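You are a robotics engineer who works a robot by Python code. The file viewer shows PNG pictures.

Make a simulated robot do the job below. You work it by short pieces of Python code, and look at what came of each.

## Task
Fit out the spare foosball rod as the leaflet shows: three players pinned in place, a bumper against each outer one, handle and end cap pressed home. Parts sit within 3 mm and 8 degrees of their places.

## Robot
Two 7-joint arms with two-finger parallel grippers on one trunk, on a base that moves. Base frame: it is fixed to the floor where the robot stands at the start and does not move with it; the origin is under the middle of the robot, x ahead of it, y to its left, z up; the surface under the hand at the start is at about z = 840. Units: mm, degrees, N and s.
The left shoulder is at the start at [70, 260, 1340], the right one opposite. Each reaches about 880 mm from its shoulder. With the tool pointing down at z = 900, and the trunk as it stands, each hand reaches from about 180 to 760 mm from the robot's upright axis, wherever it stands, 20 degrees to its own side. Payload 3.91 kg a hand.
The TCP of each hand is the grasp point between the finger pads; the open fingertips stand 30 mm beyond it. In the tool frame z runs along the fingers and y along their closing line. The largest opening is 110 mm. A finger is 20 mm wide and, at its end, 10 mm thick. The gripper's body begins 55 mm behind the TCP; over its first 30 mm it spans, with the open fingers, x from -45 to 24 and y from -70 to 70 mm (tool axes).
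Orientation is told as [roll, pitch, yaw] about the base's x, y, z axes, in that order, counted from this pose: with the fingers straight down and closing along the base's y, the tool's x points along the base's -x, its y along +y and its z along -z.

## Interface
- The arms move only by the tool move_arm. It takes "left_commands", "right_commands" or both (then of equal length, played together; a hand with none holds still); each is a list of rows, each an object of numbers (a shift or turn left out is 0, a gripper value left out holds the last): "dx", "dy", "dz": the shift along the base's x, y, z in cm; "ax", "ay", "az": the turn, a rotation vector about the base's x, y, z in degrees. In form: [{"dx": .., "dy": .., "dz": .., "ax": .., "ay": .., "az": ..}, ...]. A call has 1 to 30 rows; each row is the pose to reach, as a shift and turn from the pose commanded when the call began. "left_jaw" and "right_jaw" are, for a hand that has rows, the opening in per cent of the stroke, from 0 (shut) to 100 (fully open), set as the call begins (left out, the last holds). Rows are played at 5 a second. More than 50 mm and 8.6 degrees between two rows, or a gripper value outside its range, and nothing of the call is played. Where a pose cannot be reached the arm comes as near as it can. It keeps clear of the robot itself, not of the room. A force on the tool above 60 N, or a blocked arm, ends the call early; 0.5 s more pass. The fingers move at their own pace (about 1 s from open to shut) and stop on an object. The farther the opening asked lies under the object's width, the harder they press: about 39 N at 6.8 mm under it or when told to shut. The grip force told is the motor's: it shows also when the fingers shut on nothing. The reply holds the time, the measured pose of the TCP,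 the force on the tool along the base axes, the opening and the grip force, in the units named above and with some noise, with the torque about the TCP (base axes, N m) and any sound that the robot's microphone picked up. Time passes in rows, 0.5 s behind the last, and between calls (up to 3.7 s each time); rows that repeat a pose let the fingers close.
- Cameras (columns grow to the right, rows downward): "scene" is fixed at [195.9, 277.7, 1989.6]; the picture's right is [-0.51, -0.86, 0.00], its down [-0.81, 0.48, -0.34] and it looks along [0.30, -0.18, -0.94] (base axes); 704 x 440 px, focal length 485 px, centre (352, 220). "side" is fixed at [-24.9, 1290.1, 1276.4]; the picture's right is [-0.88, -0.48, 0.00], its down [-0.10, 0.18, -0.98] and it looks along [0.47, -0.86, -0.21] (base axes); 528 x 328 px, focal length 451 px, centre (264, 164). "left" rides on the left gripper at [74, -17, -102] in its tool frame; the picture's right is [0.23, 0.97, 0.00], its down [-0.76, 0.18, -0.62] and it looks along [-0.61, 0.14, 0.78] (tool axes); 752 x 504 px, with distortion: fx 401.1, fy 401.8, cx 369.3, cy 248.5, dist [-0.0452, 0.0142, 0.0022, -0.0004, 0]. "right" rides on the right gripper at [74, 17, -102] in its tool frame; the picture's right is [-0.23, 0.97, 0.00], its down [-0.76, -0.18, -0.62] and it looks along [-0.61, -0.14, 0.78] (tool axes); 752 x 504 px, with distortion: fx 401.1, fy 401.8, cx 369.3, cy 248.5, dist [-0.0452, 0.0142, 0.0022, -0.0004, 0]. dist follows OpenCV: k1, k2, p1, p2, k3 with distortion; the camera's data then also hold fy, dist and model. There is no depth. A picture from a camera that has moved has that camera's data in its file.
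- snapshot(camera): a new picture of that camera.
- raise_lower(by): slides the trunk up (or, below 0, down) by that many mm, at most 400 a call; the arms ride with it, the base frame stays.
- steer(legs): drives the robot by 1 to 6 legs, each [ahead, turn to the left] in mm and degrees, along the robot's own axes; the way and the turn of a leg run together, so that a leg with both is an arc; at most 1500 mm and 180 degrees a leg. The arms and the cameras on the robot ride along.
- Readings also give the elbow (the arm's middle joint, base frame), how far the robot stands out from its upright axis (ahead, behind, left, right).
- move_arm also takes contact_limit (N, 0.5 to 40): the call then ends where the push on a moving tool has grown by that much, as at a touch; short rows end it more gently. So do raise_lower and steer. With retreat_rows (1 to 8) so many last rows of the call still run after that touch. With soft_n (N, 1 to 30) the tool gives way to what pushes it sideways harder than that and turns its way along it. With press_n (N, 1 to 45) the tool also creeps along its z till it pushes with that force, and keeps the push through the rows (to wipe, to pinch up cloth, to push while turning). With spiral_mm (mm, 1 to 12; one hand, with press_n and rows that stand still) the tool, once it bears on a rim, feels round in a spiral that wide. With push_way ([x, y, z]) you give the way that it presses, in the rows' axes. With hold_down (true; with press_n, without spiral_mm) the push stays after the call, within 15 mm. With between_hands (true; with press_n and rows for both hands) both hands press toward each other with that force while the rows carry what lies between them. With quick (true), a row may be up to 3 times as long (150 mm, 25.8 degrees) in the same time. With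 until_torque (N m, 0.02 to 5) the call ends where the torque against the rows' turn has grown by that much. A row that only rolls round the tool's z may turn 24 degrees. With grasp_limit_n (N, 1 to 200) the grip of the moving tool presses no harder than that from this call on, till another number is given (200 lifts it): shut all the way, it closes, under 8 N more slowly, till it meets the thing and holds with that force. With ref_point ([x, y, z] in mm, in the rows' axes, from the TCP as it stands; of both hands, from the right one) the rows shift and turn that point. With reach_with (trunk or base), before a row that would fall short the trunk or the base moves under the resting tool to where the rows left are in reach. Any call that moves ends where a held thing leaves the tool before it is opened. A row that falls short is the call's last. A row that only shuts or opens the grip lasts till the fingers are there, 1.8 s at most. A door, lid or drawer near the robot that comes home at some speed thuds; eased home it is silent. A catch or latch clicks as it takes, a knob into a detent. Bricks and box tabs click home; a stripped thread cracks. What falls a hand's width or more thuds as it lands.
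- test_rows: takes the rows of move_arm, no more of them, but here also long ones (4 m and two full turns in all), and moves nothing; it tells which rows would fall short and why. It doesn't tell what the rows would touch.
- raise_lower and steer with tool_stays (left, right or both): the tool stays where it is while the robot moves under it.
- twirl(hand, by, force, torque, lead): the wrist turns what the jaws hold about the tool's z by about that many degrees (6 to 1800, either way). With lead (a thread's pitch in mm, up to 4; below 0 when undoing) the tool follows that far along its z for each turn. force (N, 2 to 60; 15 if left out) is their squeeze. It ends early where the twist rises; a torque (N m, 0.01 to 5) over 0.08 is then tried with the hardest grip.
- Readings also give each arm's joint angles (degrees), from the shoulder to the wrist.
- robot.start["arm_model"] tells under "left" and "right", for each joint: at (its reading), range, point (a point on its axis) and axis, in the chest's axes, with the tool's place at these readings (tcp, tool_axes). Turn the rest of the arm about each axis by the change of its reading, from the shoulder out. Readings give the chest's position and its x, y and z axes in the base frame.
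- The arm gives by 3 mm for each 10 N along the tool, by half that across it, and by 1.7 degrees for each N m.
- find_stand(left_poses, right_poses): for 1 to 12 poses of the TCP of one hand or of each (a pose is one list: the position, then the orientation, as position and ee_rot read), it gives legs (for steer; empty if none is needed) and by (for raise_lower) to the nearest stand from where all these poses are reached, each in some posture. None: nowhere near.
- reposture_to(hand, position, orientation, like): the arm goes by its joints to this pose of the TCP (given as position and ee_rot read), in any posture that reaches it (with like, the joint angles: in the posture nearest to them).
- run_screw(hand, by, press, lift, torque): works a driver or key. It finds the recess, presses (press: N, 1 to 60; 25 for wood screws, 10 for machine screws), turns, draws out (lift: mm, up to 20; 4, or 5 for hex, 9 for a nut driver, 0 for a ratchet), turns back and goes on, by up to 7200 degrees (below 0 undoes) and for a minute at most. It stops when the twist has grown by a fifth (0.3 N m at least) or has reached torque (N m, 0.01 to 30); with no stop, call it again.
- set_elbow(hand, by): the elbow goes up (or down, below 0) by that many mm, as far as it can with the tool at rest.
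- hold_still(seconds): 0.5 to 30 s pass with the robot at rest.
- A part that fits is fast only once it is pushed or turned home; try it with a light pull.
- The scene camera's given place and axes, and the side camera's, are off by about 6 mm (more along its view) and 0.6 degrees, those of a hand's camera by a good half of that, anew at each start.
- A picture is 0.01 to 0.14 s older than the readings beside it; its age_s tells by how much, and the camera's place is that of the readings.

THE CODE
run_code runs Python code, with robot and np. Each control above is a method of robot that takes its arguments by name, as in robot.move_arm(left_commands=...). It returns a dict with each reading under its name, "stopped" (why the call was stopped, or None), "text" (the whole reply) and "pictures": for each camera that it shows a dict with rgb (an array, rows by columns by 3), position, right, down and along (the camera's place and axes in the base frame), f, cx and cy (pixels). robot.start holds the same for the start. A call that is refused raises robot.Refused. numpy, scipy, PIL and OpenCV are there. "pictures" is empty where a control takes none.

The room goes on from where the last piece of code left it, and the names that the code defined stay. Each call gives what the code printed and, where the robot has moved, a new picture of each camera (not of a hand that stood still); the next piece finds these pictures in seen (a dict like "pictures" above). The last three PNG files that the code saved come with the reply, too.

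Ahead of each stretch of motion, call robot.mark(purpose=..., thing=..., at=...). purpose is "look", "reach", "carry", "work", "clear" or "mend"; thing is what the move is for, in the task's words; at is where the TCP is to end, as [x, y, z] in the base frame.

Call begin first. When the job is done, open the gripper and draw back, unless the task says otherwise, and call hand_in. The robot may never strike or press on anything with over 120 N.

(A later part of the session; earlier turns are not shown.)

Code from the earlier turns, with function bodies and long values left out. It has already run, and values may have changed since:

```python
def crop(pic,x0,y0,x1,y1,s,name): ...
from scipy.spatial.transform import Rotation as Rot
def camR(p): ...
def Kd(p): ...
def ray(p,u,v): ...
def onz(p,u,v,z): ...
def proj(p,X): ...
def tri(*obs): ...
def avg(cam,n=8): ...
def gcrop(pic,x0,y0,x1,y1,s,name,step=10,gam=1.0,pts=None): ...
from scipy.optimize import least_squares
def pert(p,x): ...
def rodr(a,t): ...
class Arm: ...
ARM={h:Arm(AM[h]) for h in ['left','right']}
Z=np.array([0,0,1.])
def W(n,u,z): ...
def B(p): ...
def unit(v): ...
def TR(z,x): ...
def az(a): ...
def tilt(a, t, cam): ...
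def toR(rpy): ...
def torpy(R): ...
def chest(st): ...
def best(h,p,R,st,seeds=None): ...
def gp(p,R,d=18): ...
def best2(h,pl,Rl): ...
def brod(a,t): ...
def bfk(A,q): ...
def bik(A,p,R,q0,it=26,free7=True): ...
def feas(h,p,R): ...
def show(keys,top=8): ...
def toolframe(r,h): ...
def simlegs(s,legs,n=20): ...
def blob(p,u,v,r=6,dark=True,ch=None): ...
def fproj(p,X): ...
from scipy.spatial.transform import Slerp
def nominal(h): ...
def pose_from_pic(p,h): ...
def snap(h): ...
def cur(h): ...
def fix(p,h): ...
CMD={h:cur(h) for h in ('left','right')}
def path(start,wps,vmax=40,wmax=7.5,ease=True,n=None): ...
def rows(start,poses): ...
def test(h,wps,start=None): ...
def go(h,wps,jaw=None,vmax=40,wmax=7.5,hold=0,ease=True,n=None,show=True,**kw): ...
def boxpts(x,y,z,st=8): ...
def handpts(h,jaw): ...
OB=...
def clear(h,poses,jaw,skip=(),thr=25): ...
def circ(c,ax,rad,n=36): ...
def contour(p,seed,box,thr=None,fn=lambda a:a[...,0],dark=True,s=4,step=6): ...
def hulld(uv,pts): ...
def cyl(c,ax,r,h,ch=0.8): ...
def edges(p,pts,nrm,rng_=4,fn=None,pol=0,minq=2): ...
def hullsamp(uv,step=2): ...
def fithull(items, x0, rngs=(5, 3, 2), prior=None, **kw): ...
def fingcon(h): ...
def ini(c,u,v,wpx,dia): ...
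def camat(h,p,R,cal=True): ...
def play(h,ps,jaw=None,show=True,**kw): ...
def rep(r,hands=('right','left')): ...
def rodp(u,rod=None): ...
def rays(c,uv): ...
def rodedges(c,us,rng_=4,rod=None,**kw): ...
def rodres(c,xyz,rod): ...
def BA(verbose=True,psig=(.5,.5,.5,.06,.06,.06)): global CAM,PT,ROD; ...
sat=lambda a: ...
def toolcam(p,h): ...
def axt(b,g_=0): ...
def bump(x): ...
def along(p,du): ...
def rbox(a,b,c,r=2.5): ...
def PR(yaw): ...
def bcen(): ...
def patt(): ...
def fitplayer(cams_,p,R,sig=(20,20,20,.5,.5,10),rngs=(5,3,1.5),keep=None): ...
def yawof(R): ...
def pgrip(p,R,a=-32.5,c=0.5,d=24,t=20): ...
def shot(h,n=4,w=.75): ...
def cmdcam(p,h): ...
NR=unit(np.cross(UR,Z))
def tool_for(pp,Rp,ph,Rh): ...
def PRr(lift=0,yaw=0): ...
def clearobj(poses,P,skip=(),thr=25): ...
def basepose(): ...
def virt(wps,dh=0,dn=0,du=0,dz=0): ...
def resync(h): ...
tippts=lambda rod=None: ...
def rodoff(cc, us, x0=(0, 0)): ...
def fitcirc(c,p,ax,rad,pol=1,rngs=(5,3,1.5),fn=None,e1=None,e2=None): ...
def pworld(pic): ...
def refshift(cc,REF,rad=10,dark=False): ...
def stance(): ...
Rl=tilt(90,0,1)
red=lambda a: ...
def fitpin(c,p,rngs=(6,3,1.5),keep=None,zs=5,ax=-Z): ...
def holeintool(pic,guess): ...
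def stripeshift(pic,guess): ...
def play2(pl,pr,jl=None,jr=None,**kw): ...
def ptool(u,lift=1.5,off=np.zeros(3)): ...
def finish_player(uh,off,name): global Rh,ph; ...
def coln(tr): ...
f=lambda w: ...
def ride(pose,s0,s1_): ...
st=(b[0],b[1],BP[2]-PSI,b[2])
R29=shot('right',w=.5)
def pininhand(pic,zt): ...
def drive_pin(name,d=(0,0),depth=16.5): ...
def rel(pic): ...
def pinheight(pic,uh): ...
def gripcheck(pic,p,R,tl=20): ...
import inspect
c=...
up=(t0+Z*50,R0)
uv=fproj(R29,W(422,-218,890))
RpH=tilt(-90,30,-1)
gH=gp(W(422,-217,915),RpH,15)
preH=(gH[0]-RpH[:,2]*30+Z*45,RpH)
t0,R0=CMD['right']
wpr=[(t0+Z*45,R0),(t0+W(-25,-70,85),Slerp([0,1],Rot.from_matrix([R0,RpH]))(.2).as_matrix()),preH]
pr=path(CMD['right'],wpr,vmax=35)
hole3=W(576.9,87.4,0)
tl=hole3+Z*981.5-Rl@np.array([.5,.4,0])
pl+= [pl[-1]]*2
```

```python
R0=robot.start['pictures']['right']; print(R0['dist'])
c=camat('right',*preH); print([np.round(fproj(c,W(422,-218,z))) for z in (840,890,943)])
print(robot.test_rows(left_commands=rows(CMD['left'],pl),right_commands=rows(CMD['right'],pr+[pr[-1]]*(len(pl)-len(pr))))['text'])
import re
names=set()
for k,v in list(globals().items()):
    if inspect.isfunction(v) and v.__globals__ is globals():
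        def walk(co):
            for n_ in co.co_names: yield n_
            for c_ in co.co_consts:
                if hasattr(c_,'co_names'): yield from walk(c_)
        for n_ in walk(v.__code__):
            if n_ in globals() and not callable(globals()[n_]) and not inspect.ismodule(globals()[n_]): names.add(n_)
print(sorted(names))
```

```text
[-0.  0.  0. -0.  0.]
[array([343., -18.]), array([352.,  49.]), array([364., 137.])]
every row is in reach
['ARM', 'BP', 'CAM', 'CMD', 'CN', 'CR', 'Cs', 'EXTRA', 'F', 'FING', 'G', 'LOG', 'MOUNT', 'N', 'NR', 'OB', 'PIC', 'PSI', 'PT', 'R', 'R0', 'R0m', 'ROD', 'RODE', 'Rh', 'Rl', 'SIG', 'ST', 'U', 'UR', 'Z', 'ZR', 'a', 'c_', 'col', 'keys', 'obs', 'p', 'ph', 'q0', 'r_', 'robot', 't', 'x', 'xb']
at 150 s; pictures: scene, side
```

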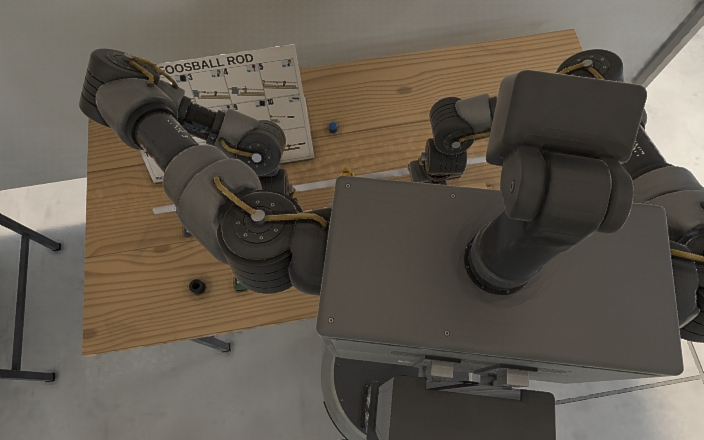

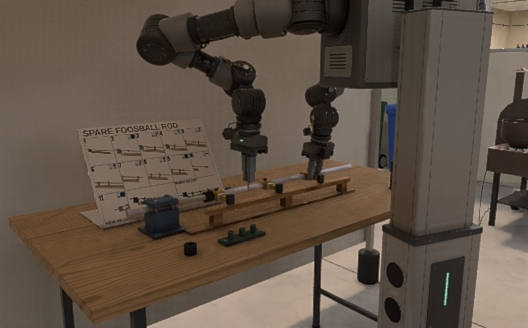

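```python
preH=(gH[0]-RpH[:,2]*75+Z*5,RpH)
cq=camat('right',*preH); print([np.round(fproj(cq,W(422,-218,z))) for z in (840,890,943)])
t0,Rs0=CMD['right']
wpr=[(t0+Z*45,Rs0),(t0+W(-25,-70,85),Slerp([0,1],Rot.from_matrix([Rs0,RpH]))(.2).as_matrix()),preH]
pr=path(CMD['right'],wpr,vmax=35); clear('right',pr,48)
robot.mark(purpose='clear',thing='third player',at=t0.tolist())
r=play('right',[CMD['right']],jaw=48)
robot.mark(purpose='carry',thing='third pin to its hole; right hand toward the handle',at=tl.tolist())
r=play2(pl,pr)
L=shot('left'); RH1=shot('right')
g_=Rl.T@(W(576.9,87.4,921)-CMD['left'][0]); hh,e,m=holeintool(L,g_); print(g_,hh,m,len(e))
gcrop(L,300,60,460,220,6,'a.png',pts=e,gam=.8)
```

```text
[array([353.,  19.]), array([362.,  83.]), array([374., 167.])]
near: {('finger', 'rod'): (19.8, 0), ('finger', 'P3'): (6.4, 0)} of 15
t 150.8 stopped: None
  right nuz [539.5  88.4 933.4] Fm [-0.3 -0.1  0.4] T [-0.01, -0.0, 0.03] open 47.8 grip 0.0 q [73, -5, -116, 93, -65, -30, -8]
  cam-pose [538.4  88.7 934.2] err [-1.6  1.2  0.2] [-0.17, -0.0, 0.03]
t 154.6 stopped: None
  right nuz [ 421.7 -171.3  996.4] Fm [ 0.3  0.4 -0.3] T [0.02, -0.02, -0.01] open 47.8 grip 0.2 q [90, 3, -142, 123, -76, -20, -74]
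  left nuz [575.6  85.4 978.3] Fm [ 0.3  0.  -0.1] T [0.0, 0.04, 0.0] open 10.2 grip 38.9 q [82, 1, -114, 91, -66, -9, 106]
[ 0.5  0.4 60.5] [ 1.1  0.3 60.3] 0.13 38
at 155 s; pictures: scene, right, left, side, a.png
```

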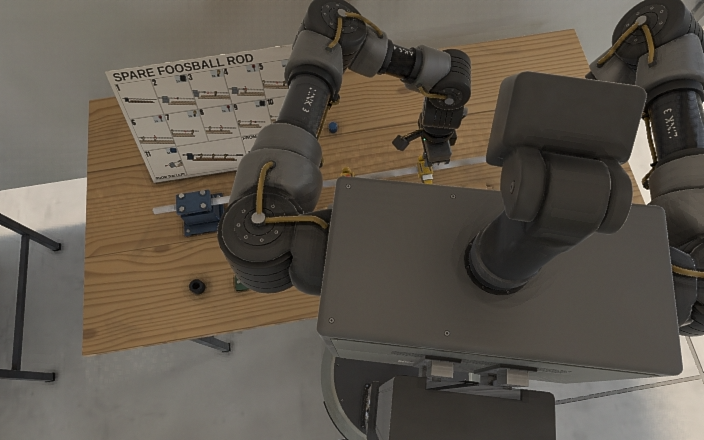

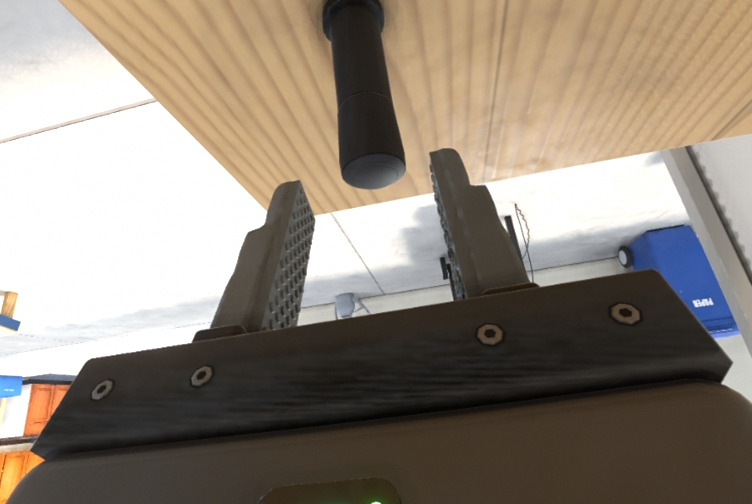

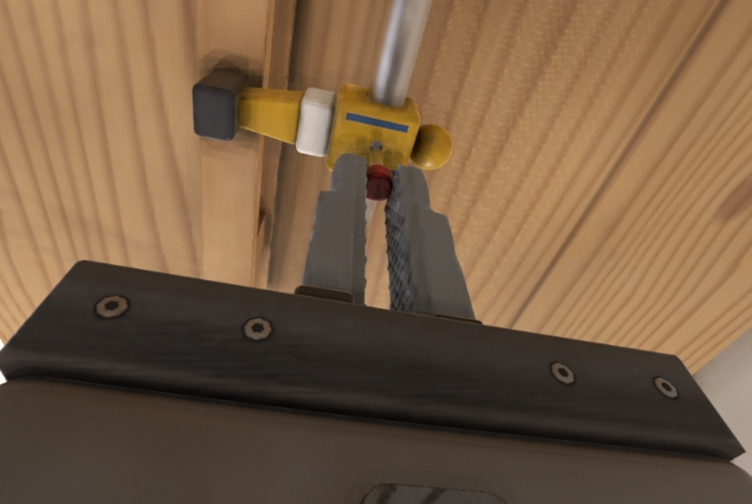

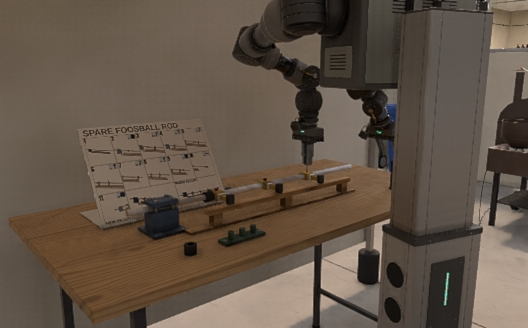

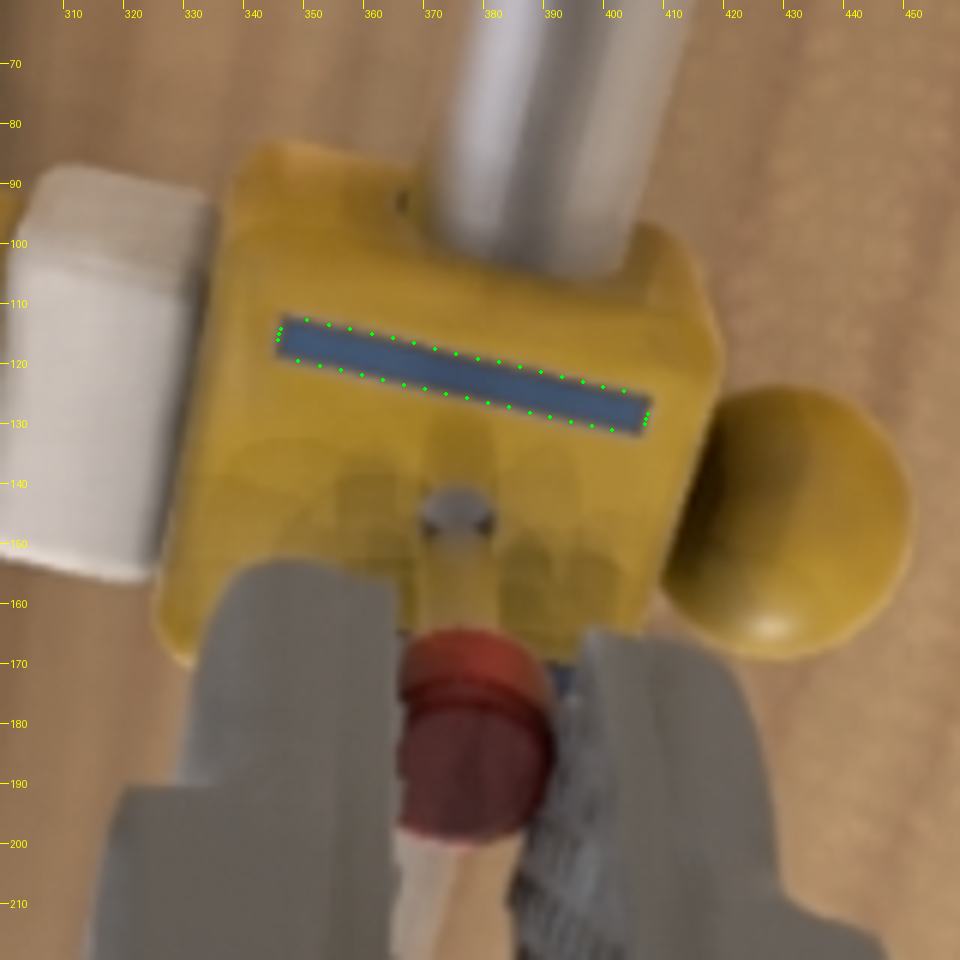

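```python
r,ok=drive_pin('third pin',(0.5,0)); print(ok); print([l for l in r['text'].split('\n') if 'heard' in l or 'stop' in l])
```

```text
t 156.5 stopped: None
  left nuz [574.7  85.1 963.6] F [ 1.  -1.5  3.8] T [-0.04, -0.08, 0.0] open 10.2 grip 39.0 q [80, 1, -115, 90, -65, -10, 105]
  cam-pose [575.4  86.2 965.4] err [-1.1 -1.2  0.4] [-0.07, -0.32, -0.48]
t 159.5 stopped: stopped in row 13 (left hand): the force on the tool changed by as much as was asked; the commanded pose now lies on the row's line, as far along as the tool got
  left nuz [576.8  85.7 952.8] F [0.5 0.1 3.3] T [-0.01, 0.08, -0.03] open 10.2 grip 38.7 q [78, 0, -115, 88, -65, -11, 103]
  text ['heard: snap', "stopped in row 13 (left hand): the force on the tool changed by as much as was asked; the commanded pose now lies on the row's line, as far along as the tool got"]
  cam-pose [577.3  88.  952.7] err [0.8 0.6 9.7] [-0.02, -0.24, -0.41]
True
['heard: snap', "stopped in row 13 (left hand): the force on the tool changed by as much as was asked; the commanded pose now lies on the row's line, as far along as the tool got"]
at 160 s; pictures: scene, left, side
```

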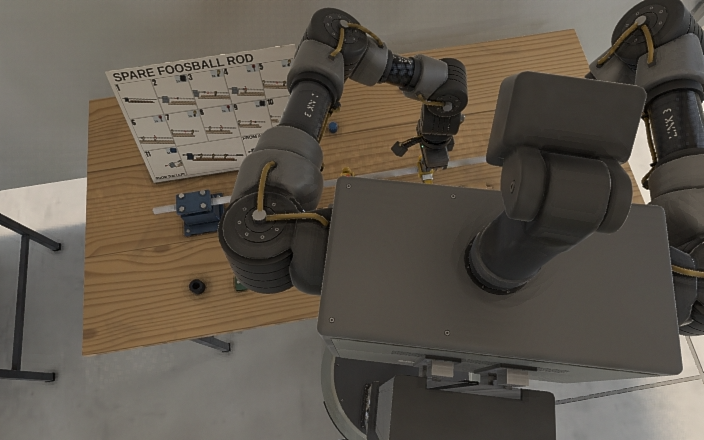

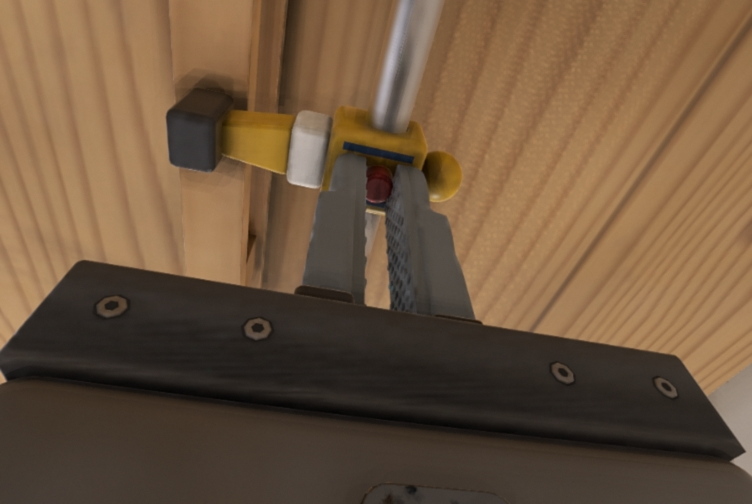

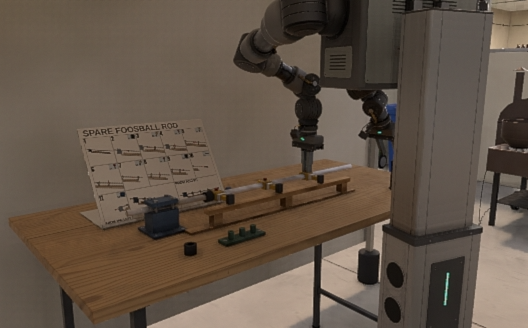

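```python
resync('left'); t1,_=CMD['left']
robot.mark(purpose='clear',thing='third pin',at=(t1+32*Z).tolist())
r=play('left',[CMD['left']],jaw=28,show=False)
r=go('left',[(t1+32*Z,Rl)],vmax=16)
L=shot('left'); e=pinheight(L,87.4); gcrop(L,300,60,460,220,6,'a.png',pts=e,gam=.8)
```

```text
t 161.3 stopped: None
  left nuz [575.8  85.6 984. ] F [ 0.1  0.6 -0.2] T [0.02, -0.03, -0.01] open 28.4 grip 0.1 q [82, 1, -112, 92, -68, -10, 107]
  cam-pose [576.9  86.  984.9] err [-0.2 -0.9  0.1] [-0.04, -0.37, 0.02]
head top over chest [13.14, 0.91] 0.16 0.4726685309214531 10
at 161 s; pictures: scene, left, side, a.png
```

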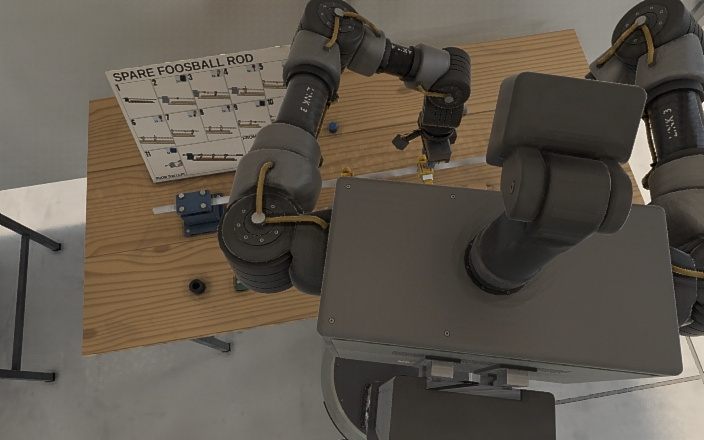

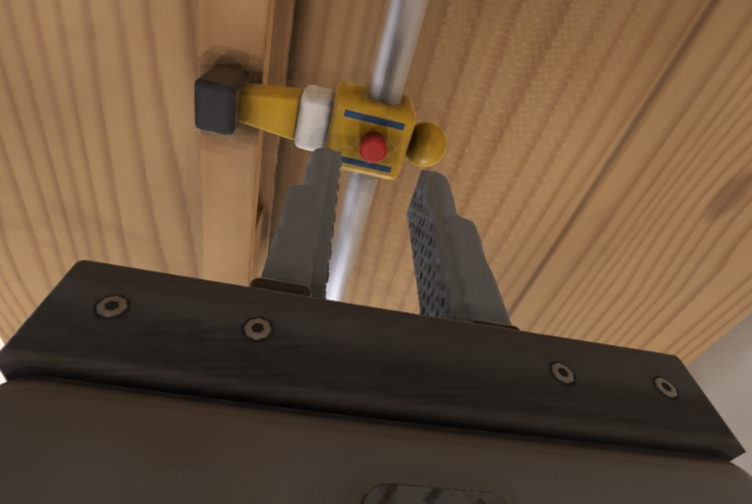

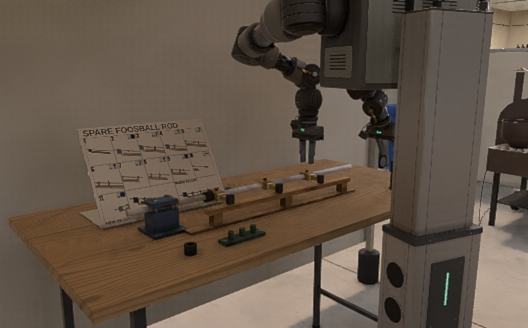

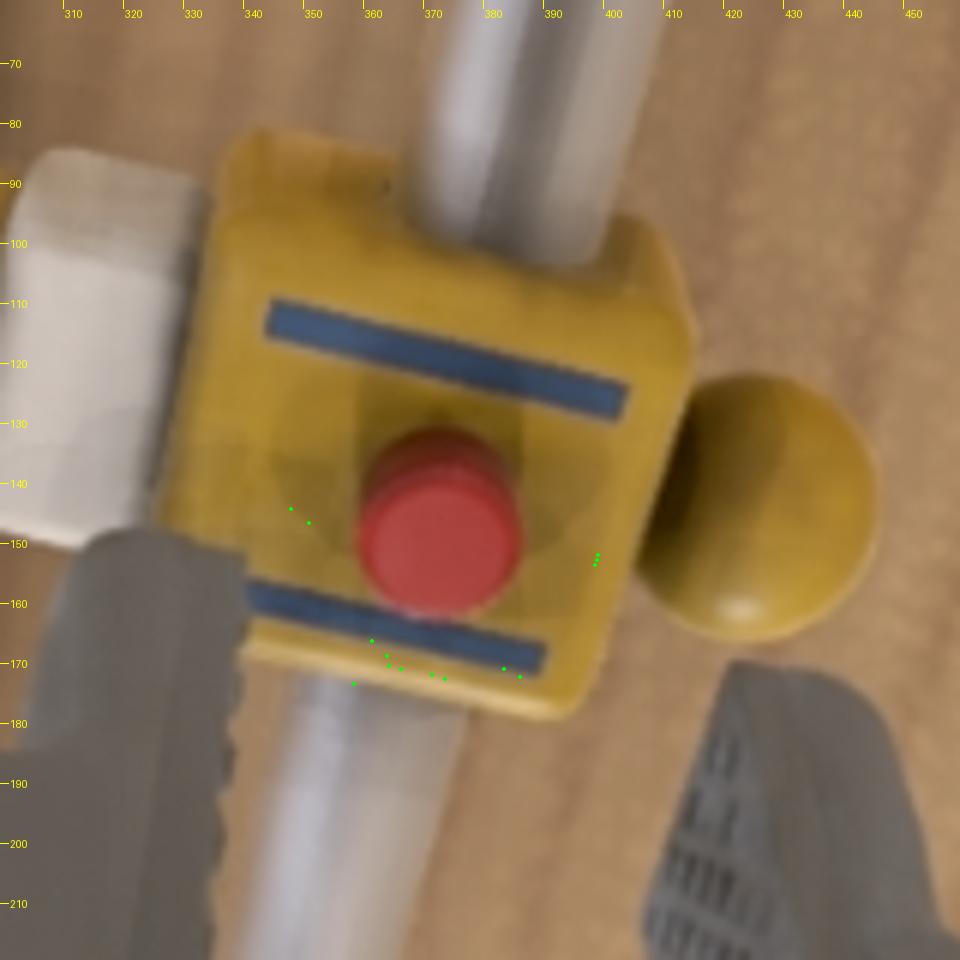

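```python
def pinheight2(pic,h,uh,keepx=343):
    cc=cmdcam(pic,h); uv=fproj(cc,W(576.9,uh,927))
    p_,R_,e,m=fitplayer([cc],W(576.7,uh,909),PRr(0),sig=(8,8,.05,.05,.05,1),rngs=(5,3,2,1.5),keep=lambda e:(np.hypot(e[:,0]-uv[0],e[:,1]-uv[1])>20)&(e[:,0]>keepx))
    top=p_+12*Z
    xx,E,m3=fithull([(cc,lambda x:cyl(top+Z*x[0]+NR*x[1],-Z,6,8.7,1.),None)],[8.8,0],rngs=(4,2,1.5),pol=-1,fn=red)
    print('player',B(p_),'head top over chest',np.round(xx,2).tolist(),m,m3,len(e)); return np.r_[e,E[0]]
e=pinheight2(L,'left',87.4); gcrop(L,300,60,460,220,6,'a.png',pts=e,gam=.8)
```

```text
player [576.2  87.6 909. ] head top over chest [7.79, -0.16] 0.08 0.3672647866667944 56
at 161 s; pictures: a.png
```

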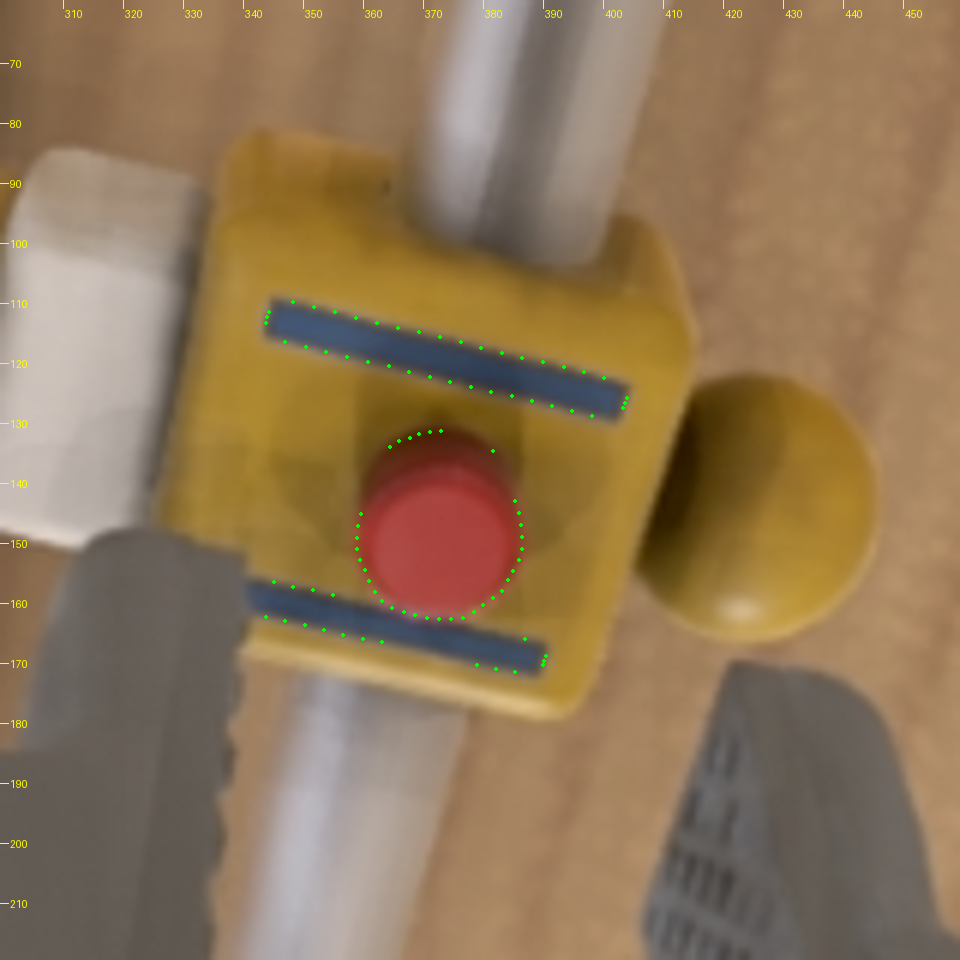

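```python
RH1=shot('right',n=6)
gcrop(RH1,280,0,460,200,5,'a.png',gam=.5)
```

```text
at 161 s; pictures: a.png
```

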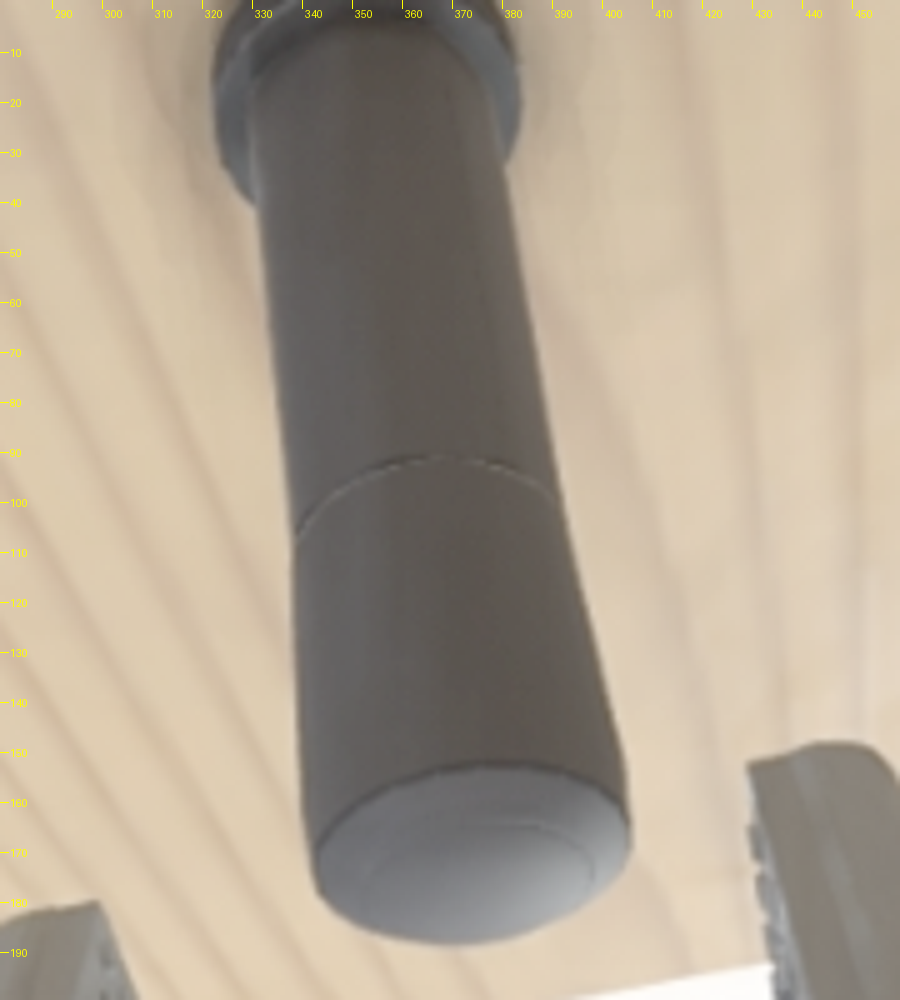

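```python
cH=cmdcam(RH1,'right'); c29=cmdcam(R29,'right') if 'cmd' in R29 else fix(R29,'right')
# manual points (u,v)
def hprof(x): # n,u, rf,hf, r1,h1, r2,h2, r3,h3
    return [(x[2],0),(x[2],x[3])],[(x[4],x[3]),(x[4],x[5])],[(x[4],x[5]),(x[6],x[7]),(x[8],x[9])]
def ring(x,prof,b=None,ax=Z):
    b=W(x[0],x[1],840.3) if b is None else b
    return np.concatenate([circ(b+ax*h,ax,r,64) for r,h in prof])
def cd(cam,P,pts):
    uv=fproj(cam,P); uv=np.r_[uv,uv[:1]]; out=[]
    for q in pts:
        a_=uv[:-1]; d=uv[1:]-a_; t_=np.clip(((q-a_)*d).sum(1)/(d*d).sum(1),0,1); out.append(np.linalg.norm(a_+d*t_[:,None]-q,axis=1).min())
    return np.array(out)
seam1=np.array([[339.5,106.5],[346,98],[356,92.5],[367,91],[380,93.5],[390,99.5]]); seam29=np.array([[596,10],[597.5,20],[603,30],[612,36.5],[598,1]])
rim1=np.array([[343,170],[350,161.5],[362,155],[378,152],[394,155],[403,161]]); rim29=np.array([[634,2],[637,14],[645,23],[657,27.5]])
top1=np.array([[352,180],[358,171],[368,166],[380,164.5],[392,167],[398,173]])
x=np.array([422,-218,17.5,5,14,64,15,98,11,102.])
for rg in (6,3,2):
    E=[]
    for cam,prof,keep in ((cH,0,lambda e:(e[:,1]>2)&(e[:,1]<30)&((e[:,0]<328)|(e[:,0]>378))),(cH,1,lambda e:(e[:,1]>45)&(e[:,1]<98)&(np.abs(e[:,0]-361)>20)),(cH,2,lambda e:(e[:,1]>112)),
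                          (c29,0,lambda e:(e[:,1]>3)&((e[:,0]<562)|(e[:,1]>50))),(c29,1,lambda e:(e[:,0]>594)&(e[:,0]<612)&(e[:,1]>36)),(c29,2,lambda e:(e[:,0]>622)&(e[:,1]>3))):
        P,nn=hullsamp(fproj(cam,ring(x,hprof(x)[prof]))); e,ok=edges(cam,P,nn,rg,pol=1); ok&=keep(e); E.append((cam,prof,e[ok]))
    def f(x):
        b=W(x[0],x[1],840.3)
        return np.concatenate([hulld(fproj(cam,ring(x,hprof(x)[prof])),e) for cam,prof,e in E]+[cd(cH,circ(b+Z*x[5],Z,x[4],90),seam1),cd(c29,circ(b+Z*x[5],Z,x[4],90),seam29),cd(cH,circ(b+Z*x[7],Z,x[6],90),rim1),cd(c29,circ(b+Z*x[7],Z,x[6],90),rim29),cd(cH,circ(b+Z*x[9],Z,x[8],90),top1),[(x[3]-5)/2]])
    s=least_squares(f,x,loss='soft_l1',f_scale=.5); x=s.x; print(np.round(x,2).tolist(),np.median(np.abs(s.fun)))
XH=x.copy()
gcrop(RH1,280,0,460,200,5,'a.png',gam=.5,pts=np.concatenate([fproj(cH,ring(x,p_))[::2] for p_ in hprof(x)]))
```

```text
[422.11, -214.76, 17.7, 7.15, 14.05, 71.05, 15.81, 102.42, 15.66, 97.53] 0.46902149570689744
[422.15, -214.34, 17.59, 8.03, 13.99, 71.45, 15.55, 104.33, 15.65, 97.82] 0.4048302798926784
[422.16, -214.28, 17.57, 8.16, 13.98, 71.48, 15.52, 104.77, 15.64, 97.82] 0.38656691868010284
at 161 s; pictures: a.png
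```

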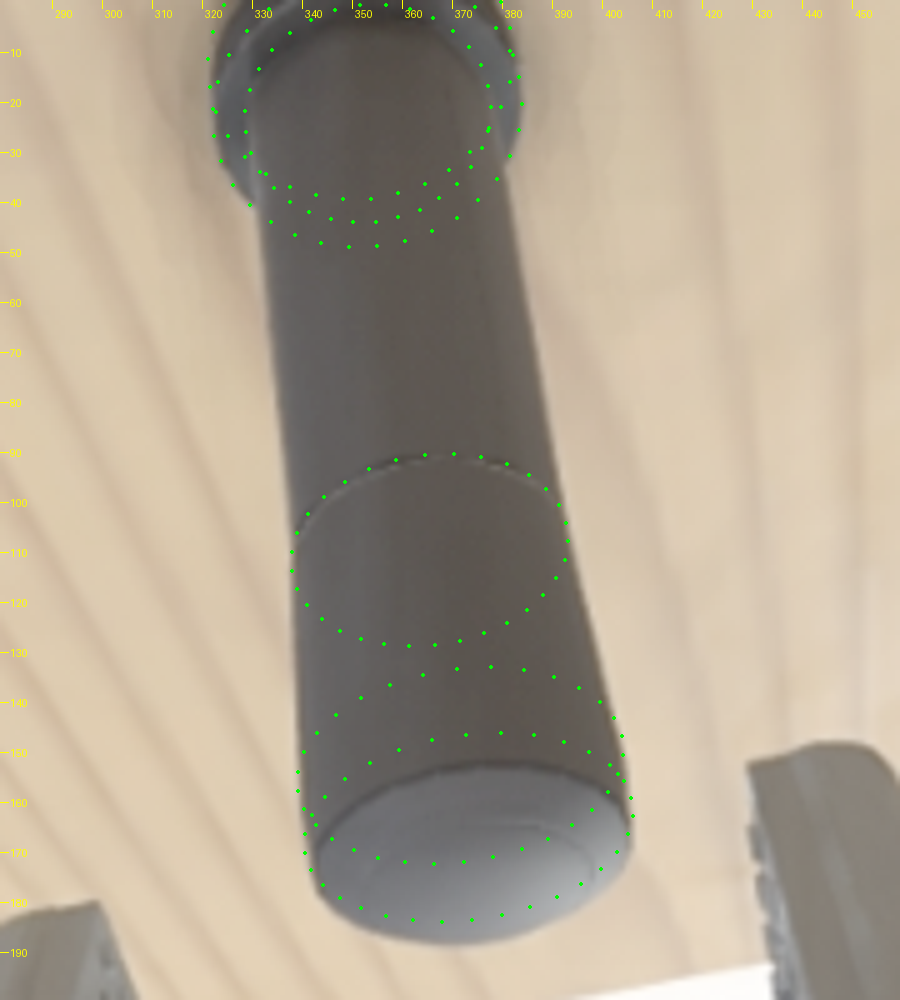

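```python
def hprof(x):
    return [(x[2],0),(x[2],x[3])],[(x[4],x[3]),(x[4],x[5])],[(x[4],x[5]),(x[10],x[11]),(x[6],x[7]),(x[8],x[9])]
x=np.array([422.1,-214.5,17.5,7,14,71.5,15,107,11,110.,15.6,98])
for rg in (5,3,2):
    E=[]
    for cam,prof,keep in ((cH,0,lambda e:(e[:,1]>2)&(e[:,1]<30)&((e[:,0]<328)|(e[:,0]>378))),(cH,1,lambda e:(e[:,1]>45)&(e[:,1]<98)&(np.abs(e[:,0]-361)>20)),(cH,2,lambda e:(e[:,1]>112)),
                          (c29,0,lambda e:(e[:,1]>3)&((e[:,0]<562)|(e[:,1]>50))),(c29,1,lambda e:(e[:,0]>594)&(e[:,0]<612)&(e[:,1]>36)),(c29,2,lambda e:(e[:,0]>622)&(e[:,1]>3))):
        P,nn=hullsamp(fproj(cam,ring(x,hprof(x)[prof]))); e,ok=edges(cam,P,nn,rg,pol=1); ok&=keep(e); E.append((cam,prof,e[ok]))
    def f(x):
        b=W(x[0],x[1],840.3)
        return np.concatenate([hulld(fproj(cam,ring(x,hprof(x)[prof])),e) for cam,prof,e in E]+[cd(cH,circ(b+Z*x[5],Z,x[4],90),seam1),cd(c29,circ(b+Z*x[5],Z,x[4],90),seam29),cd(cH,circ(b+Z*x[7],Z,x[6],90),rim1)*2,cd(c29,circ(b+Z*x[7],Z,x[6],90),rim29),cd(cH,circ(b+Z*x[9],Z,x[8],90),top1),[(x[3]-6)/1]])
    s=least_squares(f,x,loss='soft_l1',f_scale=.5); x=s.x; print(np.round(x,2).tolist(),np.median(np.abs(s.fun)))
XH=x.copy()
gcrop(RH1,280,0,460,200,5,'a.png',gam=.5,pts=np.concatenate([fproj(cH,ring(x,p_))[::2] for p_ in hprof(x)]))
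gcrop(R29,530,0,710,100,5,'b.png',gam=.5,pts=np.concatenate([fproj(c29,ring(x,p_))[::2] for p_ in hprof(x)]))
```

```text
[422.24, -213.65, 17.35, 9.42, 13.93, 72.1, 15.1, 108.07, 10.39, 111.14, 15.68, 100.56] 0.30813480371602964
[422.23, -213.76, 17.35, 9.31, 13.94, 71.99, 15.11, 107.99, 10.4, 111.07, 15.69, 100.2] 0.2858744982774423
[422.23, -213.79, 17.35, 9.23, 13.95, 71.97, 15.1, 107.98, 10.4, 111.05, 15.7, 100.51] 0.28667864663054843
at 161 s; pictures: a.png, b.png
```

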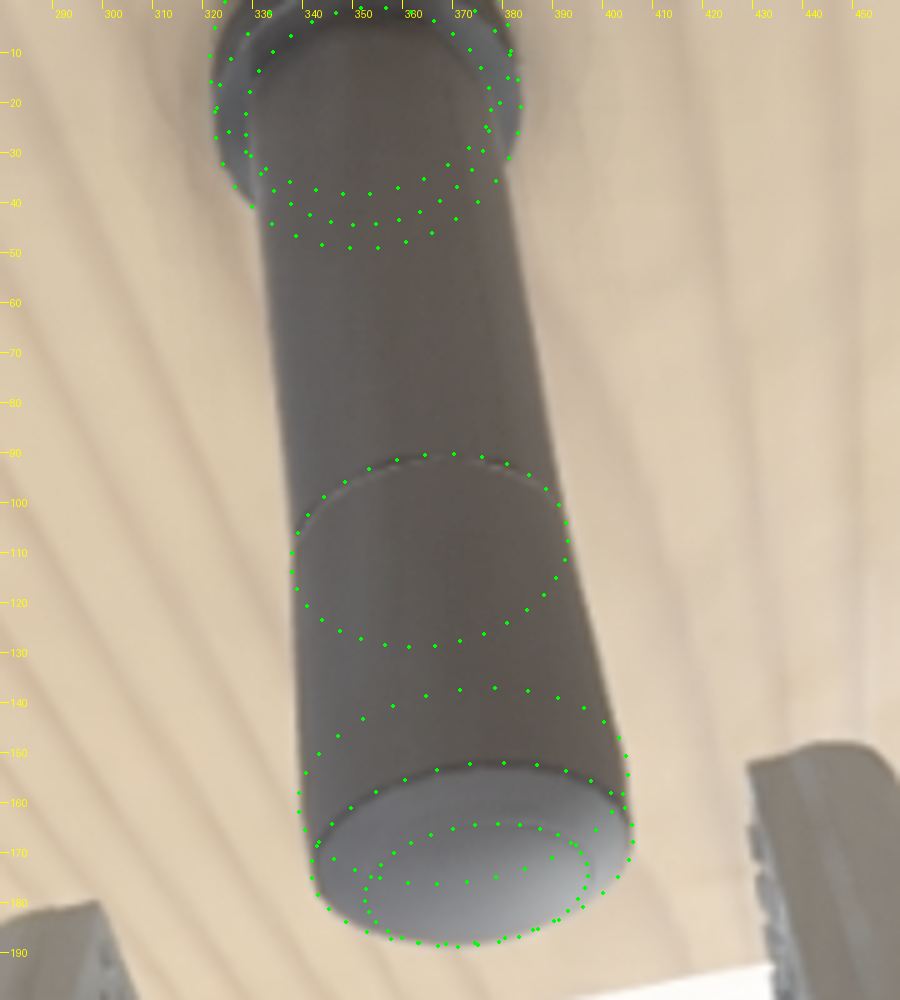

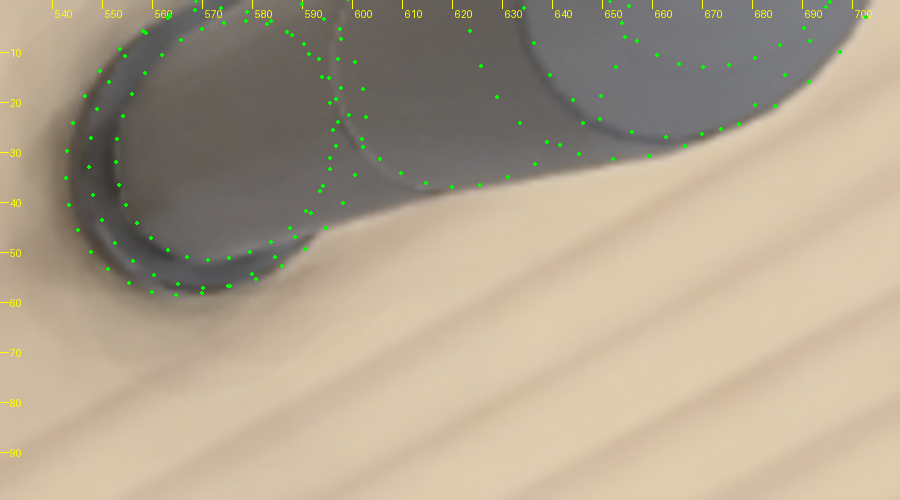

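```python
OB['handle']=((405,440),(-231,-196),(839,952))
OB['pins']=((372,402),(452,585),(839,867))
HB=W(422.2,-213.8,840.3)
gH=gp(HB+Z*50,RpH,12); RqH=tilt(90,60,1)
for dz in (-100,-150,-200):
    print('dz',dz,'right')
    test('right',virt([preH,gH,(gH[0]+Z*50,RpH),gp(W(560,-330,940),RqH,12),gp(W(577,-225,908),RqH,12),gp(W(577,-125,908),RqH,12)],dz=dz))
    for a_ in (30,60):
        Rp=tilt(a_,50,-1); g=gp(W(390.4,673,857),Rp,22); Rq=tilt(-90,40,1)
        print(' left az',a_)
        test('left',virt([(W(500,380,1010),tilt(a_-180-60,0,1)),(g[0]-Rp[:,2]*50+Z*30,Rp),g,(g[0]+Z*90,Rp),gp(W(540,200,1000),Rq,22),gp(W(577,-50,908),Rq,22),gp(W(577,59,908),tilt(-90,0,1),22)],dz=dz))
```

```text
dz -100 right
every row is in reach
 left az 30
left hand would fall short: row 1, 2, 3, 4, 5, 6, 7, 8, 9 (row 1: joint 3, 4 at its end (1 is at the shoulder); short by 54.0 mm and 10.0 degrees; another posture of the arm reaches the last pose; with reach_with the robot looks for a place from which the rows are in reach)
 left az 60
left hand would fall short: row 2, 3, 4, 5, 6, 7, 8, 9, 10 (row 2: joint 5, 7 at its end (1 is at the shoulder); short by 140.0 mm and 39.0 degrees; another posture of the arm reaches the last pose; with reach_with the robot looks for a place from which the rows are in reach)
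dz -150 right
every row is in reach
 left az 30
left hand would fall short: row 1, 2, 3, 4, 5, 6, 7, 8, 9 (row 1: joint 3, 4 at its end (1 is at the shoulder); short by 82.0 mm and 15.0 degrees; another posture of the arm reaches the last pose; with reach_with the robot looks for a place from which the rows are in reach)
 left az 60
left hand would fall short: row 2, 3, 4, 5, 6, 7, 8, 9, 10 (row 2: joint 7 at its end (1 is at the shoulder); short by 159.0 mm and 42.0 degrees; another posture of the arm reaches the last pose; with reach_with the robot looks for a place from which the rows are in reach)
dz -200 right
every row is in reach
 left az 30
left hand would fall short: row 1, 2, 3, 4, 5, 6, 7, 8, 9 (row 1: joint 4 at its end (1 is at the shoulder); short by 114.0 mm and 18.0 degrees; another posture of the arm reaches the last pose; with reach_with the robot looks for a place from which the rows are in reach)
 left az 60
left hand would fall short: row 2, 3, 4, 5, 6, 7, 8, 9, 10 (row 2: joint 3, 7 at its end (1 is at the shoulder); short by 177.0 mm and 43.0 degrees; another posture of the arm reaches the last pose; with reach_with the robot looks for a place from which the rows are in reach)
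at 161 s; pictures: scene, side
```

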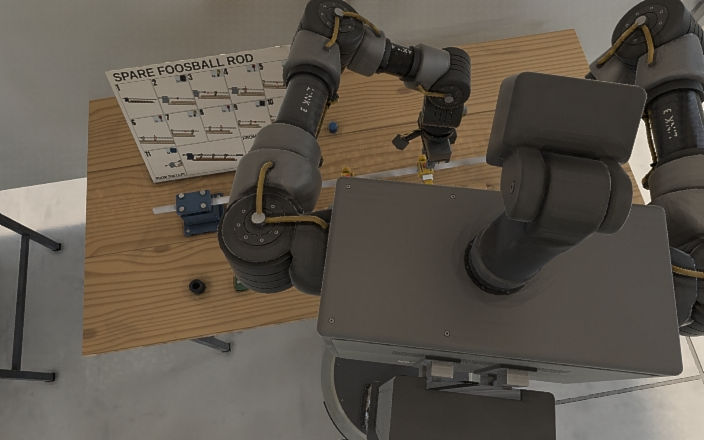

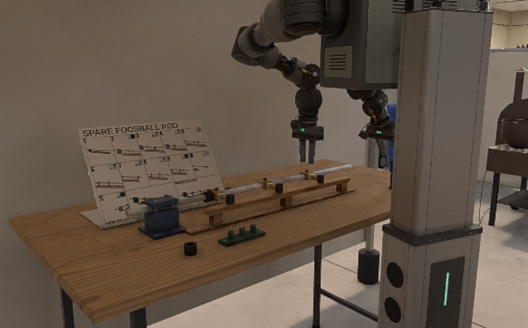

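```python
print([ (j['range']) for j in robot.start['arm_model']['left']['joints']] if 'joints' in robot.start['arm_model']['left'] else robot.start['arm_model']['left'].keys())
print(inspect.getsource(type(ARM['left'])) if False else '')
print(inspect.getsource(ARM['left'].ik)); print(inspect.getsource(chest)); print(st)
def allsol(h,p,R,st):
    c,Rc=chest(st); pl_=Rc.T@(p-c); Rl_=Rc.T@R; A=ARM[h]; out=[]
    for q in [[80,20,-120,100,j5,j6,j7] for j5,j6 in ((-60,-20),(60,20),(-60,30)) for j7 in (-120,0,120)]+[[40,40,0,80,0,0,j7] for j7 in (-120,0,120)]+[[60,60,-60,80,-30,30,j7] for j7 in (-120,0,120)]:
        q,e,m=A.ik(pl_,Rl_,q,it=40)
        if e<1.5 and not any(np.abs(q-o[0]).max()<25 for o in out): out.append((q,m))
    return [(np.round(q).astype(int).tolist(),round(float(m))) for q,m in sorted(out,key=lambda o:-o[1])]
for dz in (0,-150):
    s_=list(st); s_[3]+=dz
    for a_ in (0,30,60):
        print(dz,'pick',a_,allsol('left',*gp(W(390.4,673,857),tilt(a_,50,-1),22),s_)[:3])
    for u_ in (-185,0): print(dz,'place',u_,allsol('left',*gp(W(577,u_,908),tilt(-90,40,1),22),s_)[:3])
    print(dz,'up',allsol('left',*gp(W(577,59,908),tilt(-90,0,1),22),s_)[:3])
```

```text
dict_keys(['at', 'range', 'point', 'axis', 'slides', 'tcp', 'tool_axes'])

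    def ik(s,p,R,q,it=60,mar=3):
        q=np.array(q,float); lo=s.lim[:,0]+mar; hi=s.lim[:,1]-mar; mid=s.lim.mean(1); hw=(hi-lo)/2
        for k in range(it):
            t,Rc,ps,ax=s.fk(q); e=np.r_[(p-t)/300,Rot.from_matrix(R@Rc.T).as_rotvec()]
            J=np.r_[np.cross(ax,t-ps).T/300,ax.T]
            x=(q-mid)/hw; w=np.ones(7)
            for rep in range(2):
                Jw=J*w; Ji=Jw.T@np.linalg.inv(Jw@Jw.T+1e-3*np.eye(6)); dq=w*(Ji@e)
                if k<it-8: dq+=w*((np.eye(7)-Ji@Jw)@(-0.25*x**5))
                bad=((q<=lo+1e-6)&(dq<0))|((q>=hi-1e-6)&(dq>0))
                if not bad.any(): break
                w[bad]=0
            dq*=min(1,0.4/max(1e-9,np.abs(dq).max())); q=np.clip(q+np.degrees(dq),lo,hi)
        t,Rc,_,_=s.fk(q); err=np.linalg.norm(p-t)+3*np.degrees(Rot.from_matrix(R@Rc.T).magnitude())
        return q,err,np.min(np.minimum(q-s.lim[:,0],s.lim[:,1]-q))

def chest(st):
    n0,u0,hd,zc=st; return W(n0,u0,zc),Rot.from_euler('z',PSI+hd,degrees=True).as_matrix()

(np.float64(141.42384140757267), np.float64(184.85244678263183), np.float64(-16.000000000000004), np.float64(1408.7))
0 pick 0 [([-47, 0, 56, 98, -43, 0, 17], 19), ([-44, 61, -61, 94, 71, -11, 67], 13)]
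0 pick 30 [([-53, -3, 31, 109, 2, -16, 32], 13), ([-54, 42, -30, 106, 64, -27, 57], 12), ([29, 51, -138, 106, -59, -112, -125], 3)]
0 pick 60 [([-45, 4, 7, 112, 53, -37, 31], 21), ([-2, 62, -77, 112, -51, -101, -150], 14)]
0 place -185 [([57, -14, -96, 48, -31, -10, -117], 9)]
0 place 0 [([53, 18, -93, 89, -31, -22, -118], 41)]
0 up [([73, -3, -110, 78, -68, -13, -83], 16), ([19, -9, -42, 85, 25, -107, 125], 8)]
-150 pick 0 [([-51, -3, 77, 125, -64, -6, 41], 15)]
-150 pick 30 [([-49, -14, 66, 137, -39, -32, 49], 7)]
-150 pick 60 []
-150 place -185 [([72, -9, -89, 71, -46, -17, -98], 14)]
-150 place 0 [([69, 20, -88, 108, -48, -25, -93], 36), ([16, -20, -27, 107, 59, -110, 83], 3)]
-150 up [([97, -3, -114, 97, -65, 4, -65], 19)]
at 161 s; pictures: none, as the robot has not moved
```

```python
print(ARM['left'].lim.tolist())
def yawed(R,a): return Rot.from_euler('z',a,degrees=True).as_matrix()@R
Rq=tilt(-90,40,1)
for dz in (0,-100):
  for a_ in (-120,-90,-60,-30,0):
    Rp=tilt(a_,50,-1); g=gp(W(390.4,673,857),Rp,22)
    s_=list(st); s_[3]+=dz
    print(dz,a_,allsol('left',*g,s_)[:3])
    mid=tilt(a_+180+(270-(a_+180))/2,0,1)
    test('left',virt([(W(560,400,1010),Slerp([0,1],Rot.from_matrix([Rl,Rp]))(.4).as_matrix()),(g[0]-Rp[:,2]*50+Z*30,Rp),g,(g[0]+Z*90,Rp),(W(520,450,1020),mid),gp(W(540,200,1010),Rq,22),gp(W(577,-10,908),Rq,22)],dz=dz))
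```

```text
[[-66.0, 170.0], [-23.0, 147.0], [-147.0, 147.0], [2.0, 144.0], [-84.0, 84.0], [-115.0, 115.0], [-172.0, 172.0]]
0 -120 [([18, 73, -92, 63, -40, 56, -30], 44)]
left hand would fall short: row 7, 8, 9 (row 7: joint 7 at its end (1 is at the shoulder); short by 90.0 mm and 42.0 degrees; another posture of the arm reaches the last pose; with reach_with the robot looks for a place from which the rows are in reach)
0 -90 [([-7, 76, -89, 68, 29, 55, 30], 55), ([-29, 75, -52, 70, 0, 57, 10], 37), ([-36, 64, -13, 61, -57, 50, -28], 27)]
left hand would fall short: row 6, 7, 8 (row 6: joint 7 at its end (1 is at the shoulder); short by 10.0 mm and 4.0 degrees; another posture of the arm reaches the last pose; with reach_with the robot looks for a place from which the rows are in reach)
0 -60 [([-27, 71, -79, 70, 57, 36, 57], 27), ([-52, 43, 27, 70, -59, 35, -13], 14)]
left hand would fall short: row 6, 7, 8 (row 6: joint 7 at its end (1 is at the shoulder); short by 35.0 mm and 12.0 degrees; another posture of the arm reaches the last pose; with reach_with the robot looks for a place from which the rows are in reach)
0 -30 [([-37, 67, -73, 81, 67, 12, 66], 17), ([-50, 18, 51, 83, -60, 16, 1], 16)]
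left hand would fall short: row 6, 7, 8 (row 6: joint 4, 7 at its end (1 is at the shoulder); short by 69.0 mm and 21.0 degrees; another posture of the arm reaches the last pose; with reach_with the robot looks for a place from which the rows are in reach)
0 0 [([-47, 0, 56, 98, -43, 0, 17], 19), ([-44, 61, -61, 94, 71, -11, 67], 13)]
left hand would fall short: row 7, 8, 9 (row 7: joint 4 at its end (1 is at the shoulder); short by 115.0 mm and 32.0 degrees; another posture of the arm reaches the last pose; with reach_with the robot looks for a place from which the rows are in reach)
-100 -120 [([20, 89, -88, 84, -43, 52, -27], 41), ([-28, 89, -38, 84, -46, 51, -28], 38)]
left hand would fall short: row 6, 7, 8, 9 (row 6: joint 4 at its end (1 is at the shoulder); short by 86.0 mm and 36.0 degrees; another posture of the arm reaches the last pose; with reach_with the robot looks for a place from which the rows are in reach)
-100 -90 [([-2, 92, -96, 88, 29, 52, 27], 51), ([-63, 61, 31, 80, -73, 40, -25], 3)]
left hand would fall short: row 6, 7, 8, 9 (row 6: joint 4 at its end (1 is at the shoulder); short by 110.0 mm and 41.0 degrees; another posture of the arm reaches the last pose; with reach_with the robot looks for a place from which the rows are in reach)
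-100 -60 [([-24, 87, -93, 90, 66, 31, 55], 18), ([109, 137, -138, 92, -53, 35, 3], 9), ([-62, 38, 50, 89, -71, 28, -4], 4)]
left hand would fall short: row 2, 5, 6, 7, 8, 9 (row 2: joint 3, 4 at its end (1 is at the shoulder); short by 346.0 mm and 31.0 degrees; another posture of the arm reaches the last pose; with reach_with the robot looks for a place from which the rows are in reach)
-100 -30 [([-56, 15, 64, 102, -67, 13, 16], 10), ([-38, 81, -85, 101, 79, 8, 61], 5)]
left hand would fall short: row 1, 2, 3, 4, 5, 6, 7, 8, 9 (row 1: joint 3, 4 at its end (1 is at the shoulder); short by 36.0 mm and 3.0 degrees; another posture of the arm reaches the last pose; with reach_with the robot looks for a place from which the rows are in reach)
-100 0 [([-48, -4, 72, 116, -60, -6, 31], 18), ([-60, 72, -56, 115, 81, -11, 58], 3)]
left hand would fall short: row 1, 2, 3, 4, 5, 6, 7, 8, 9 (row 1: joint 3, 4 at its end (1 is at the shoulder); short by 67.0 mm and 8.0 degrees; another posture of the arm reaches the last pose; with reach_with the robot looks for a place from which the rows are in reach)
at 161 s; pictures: scene, side
```

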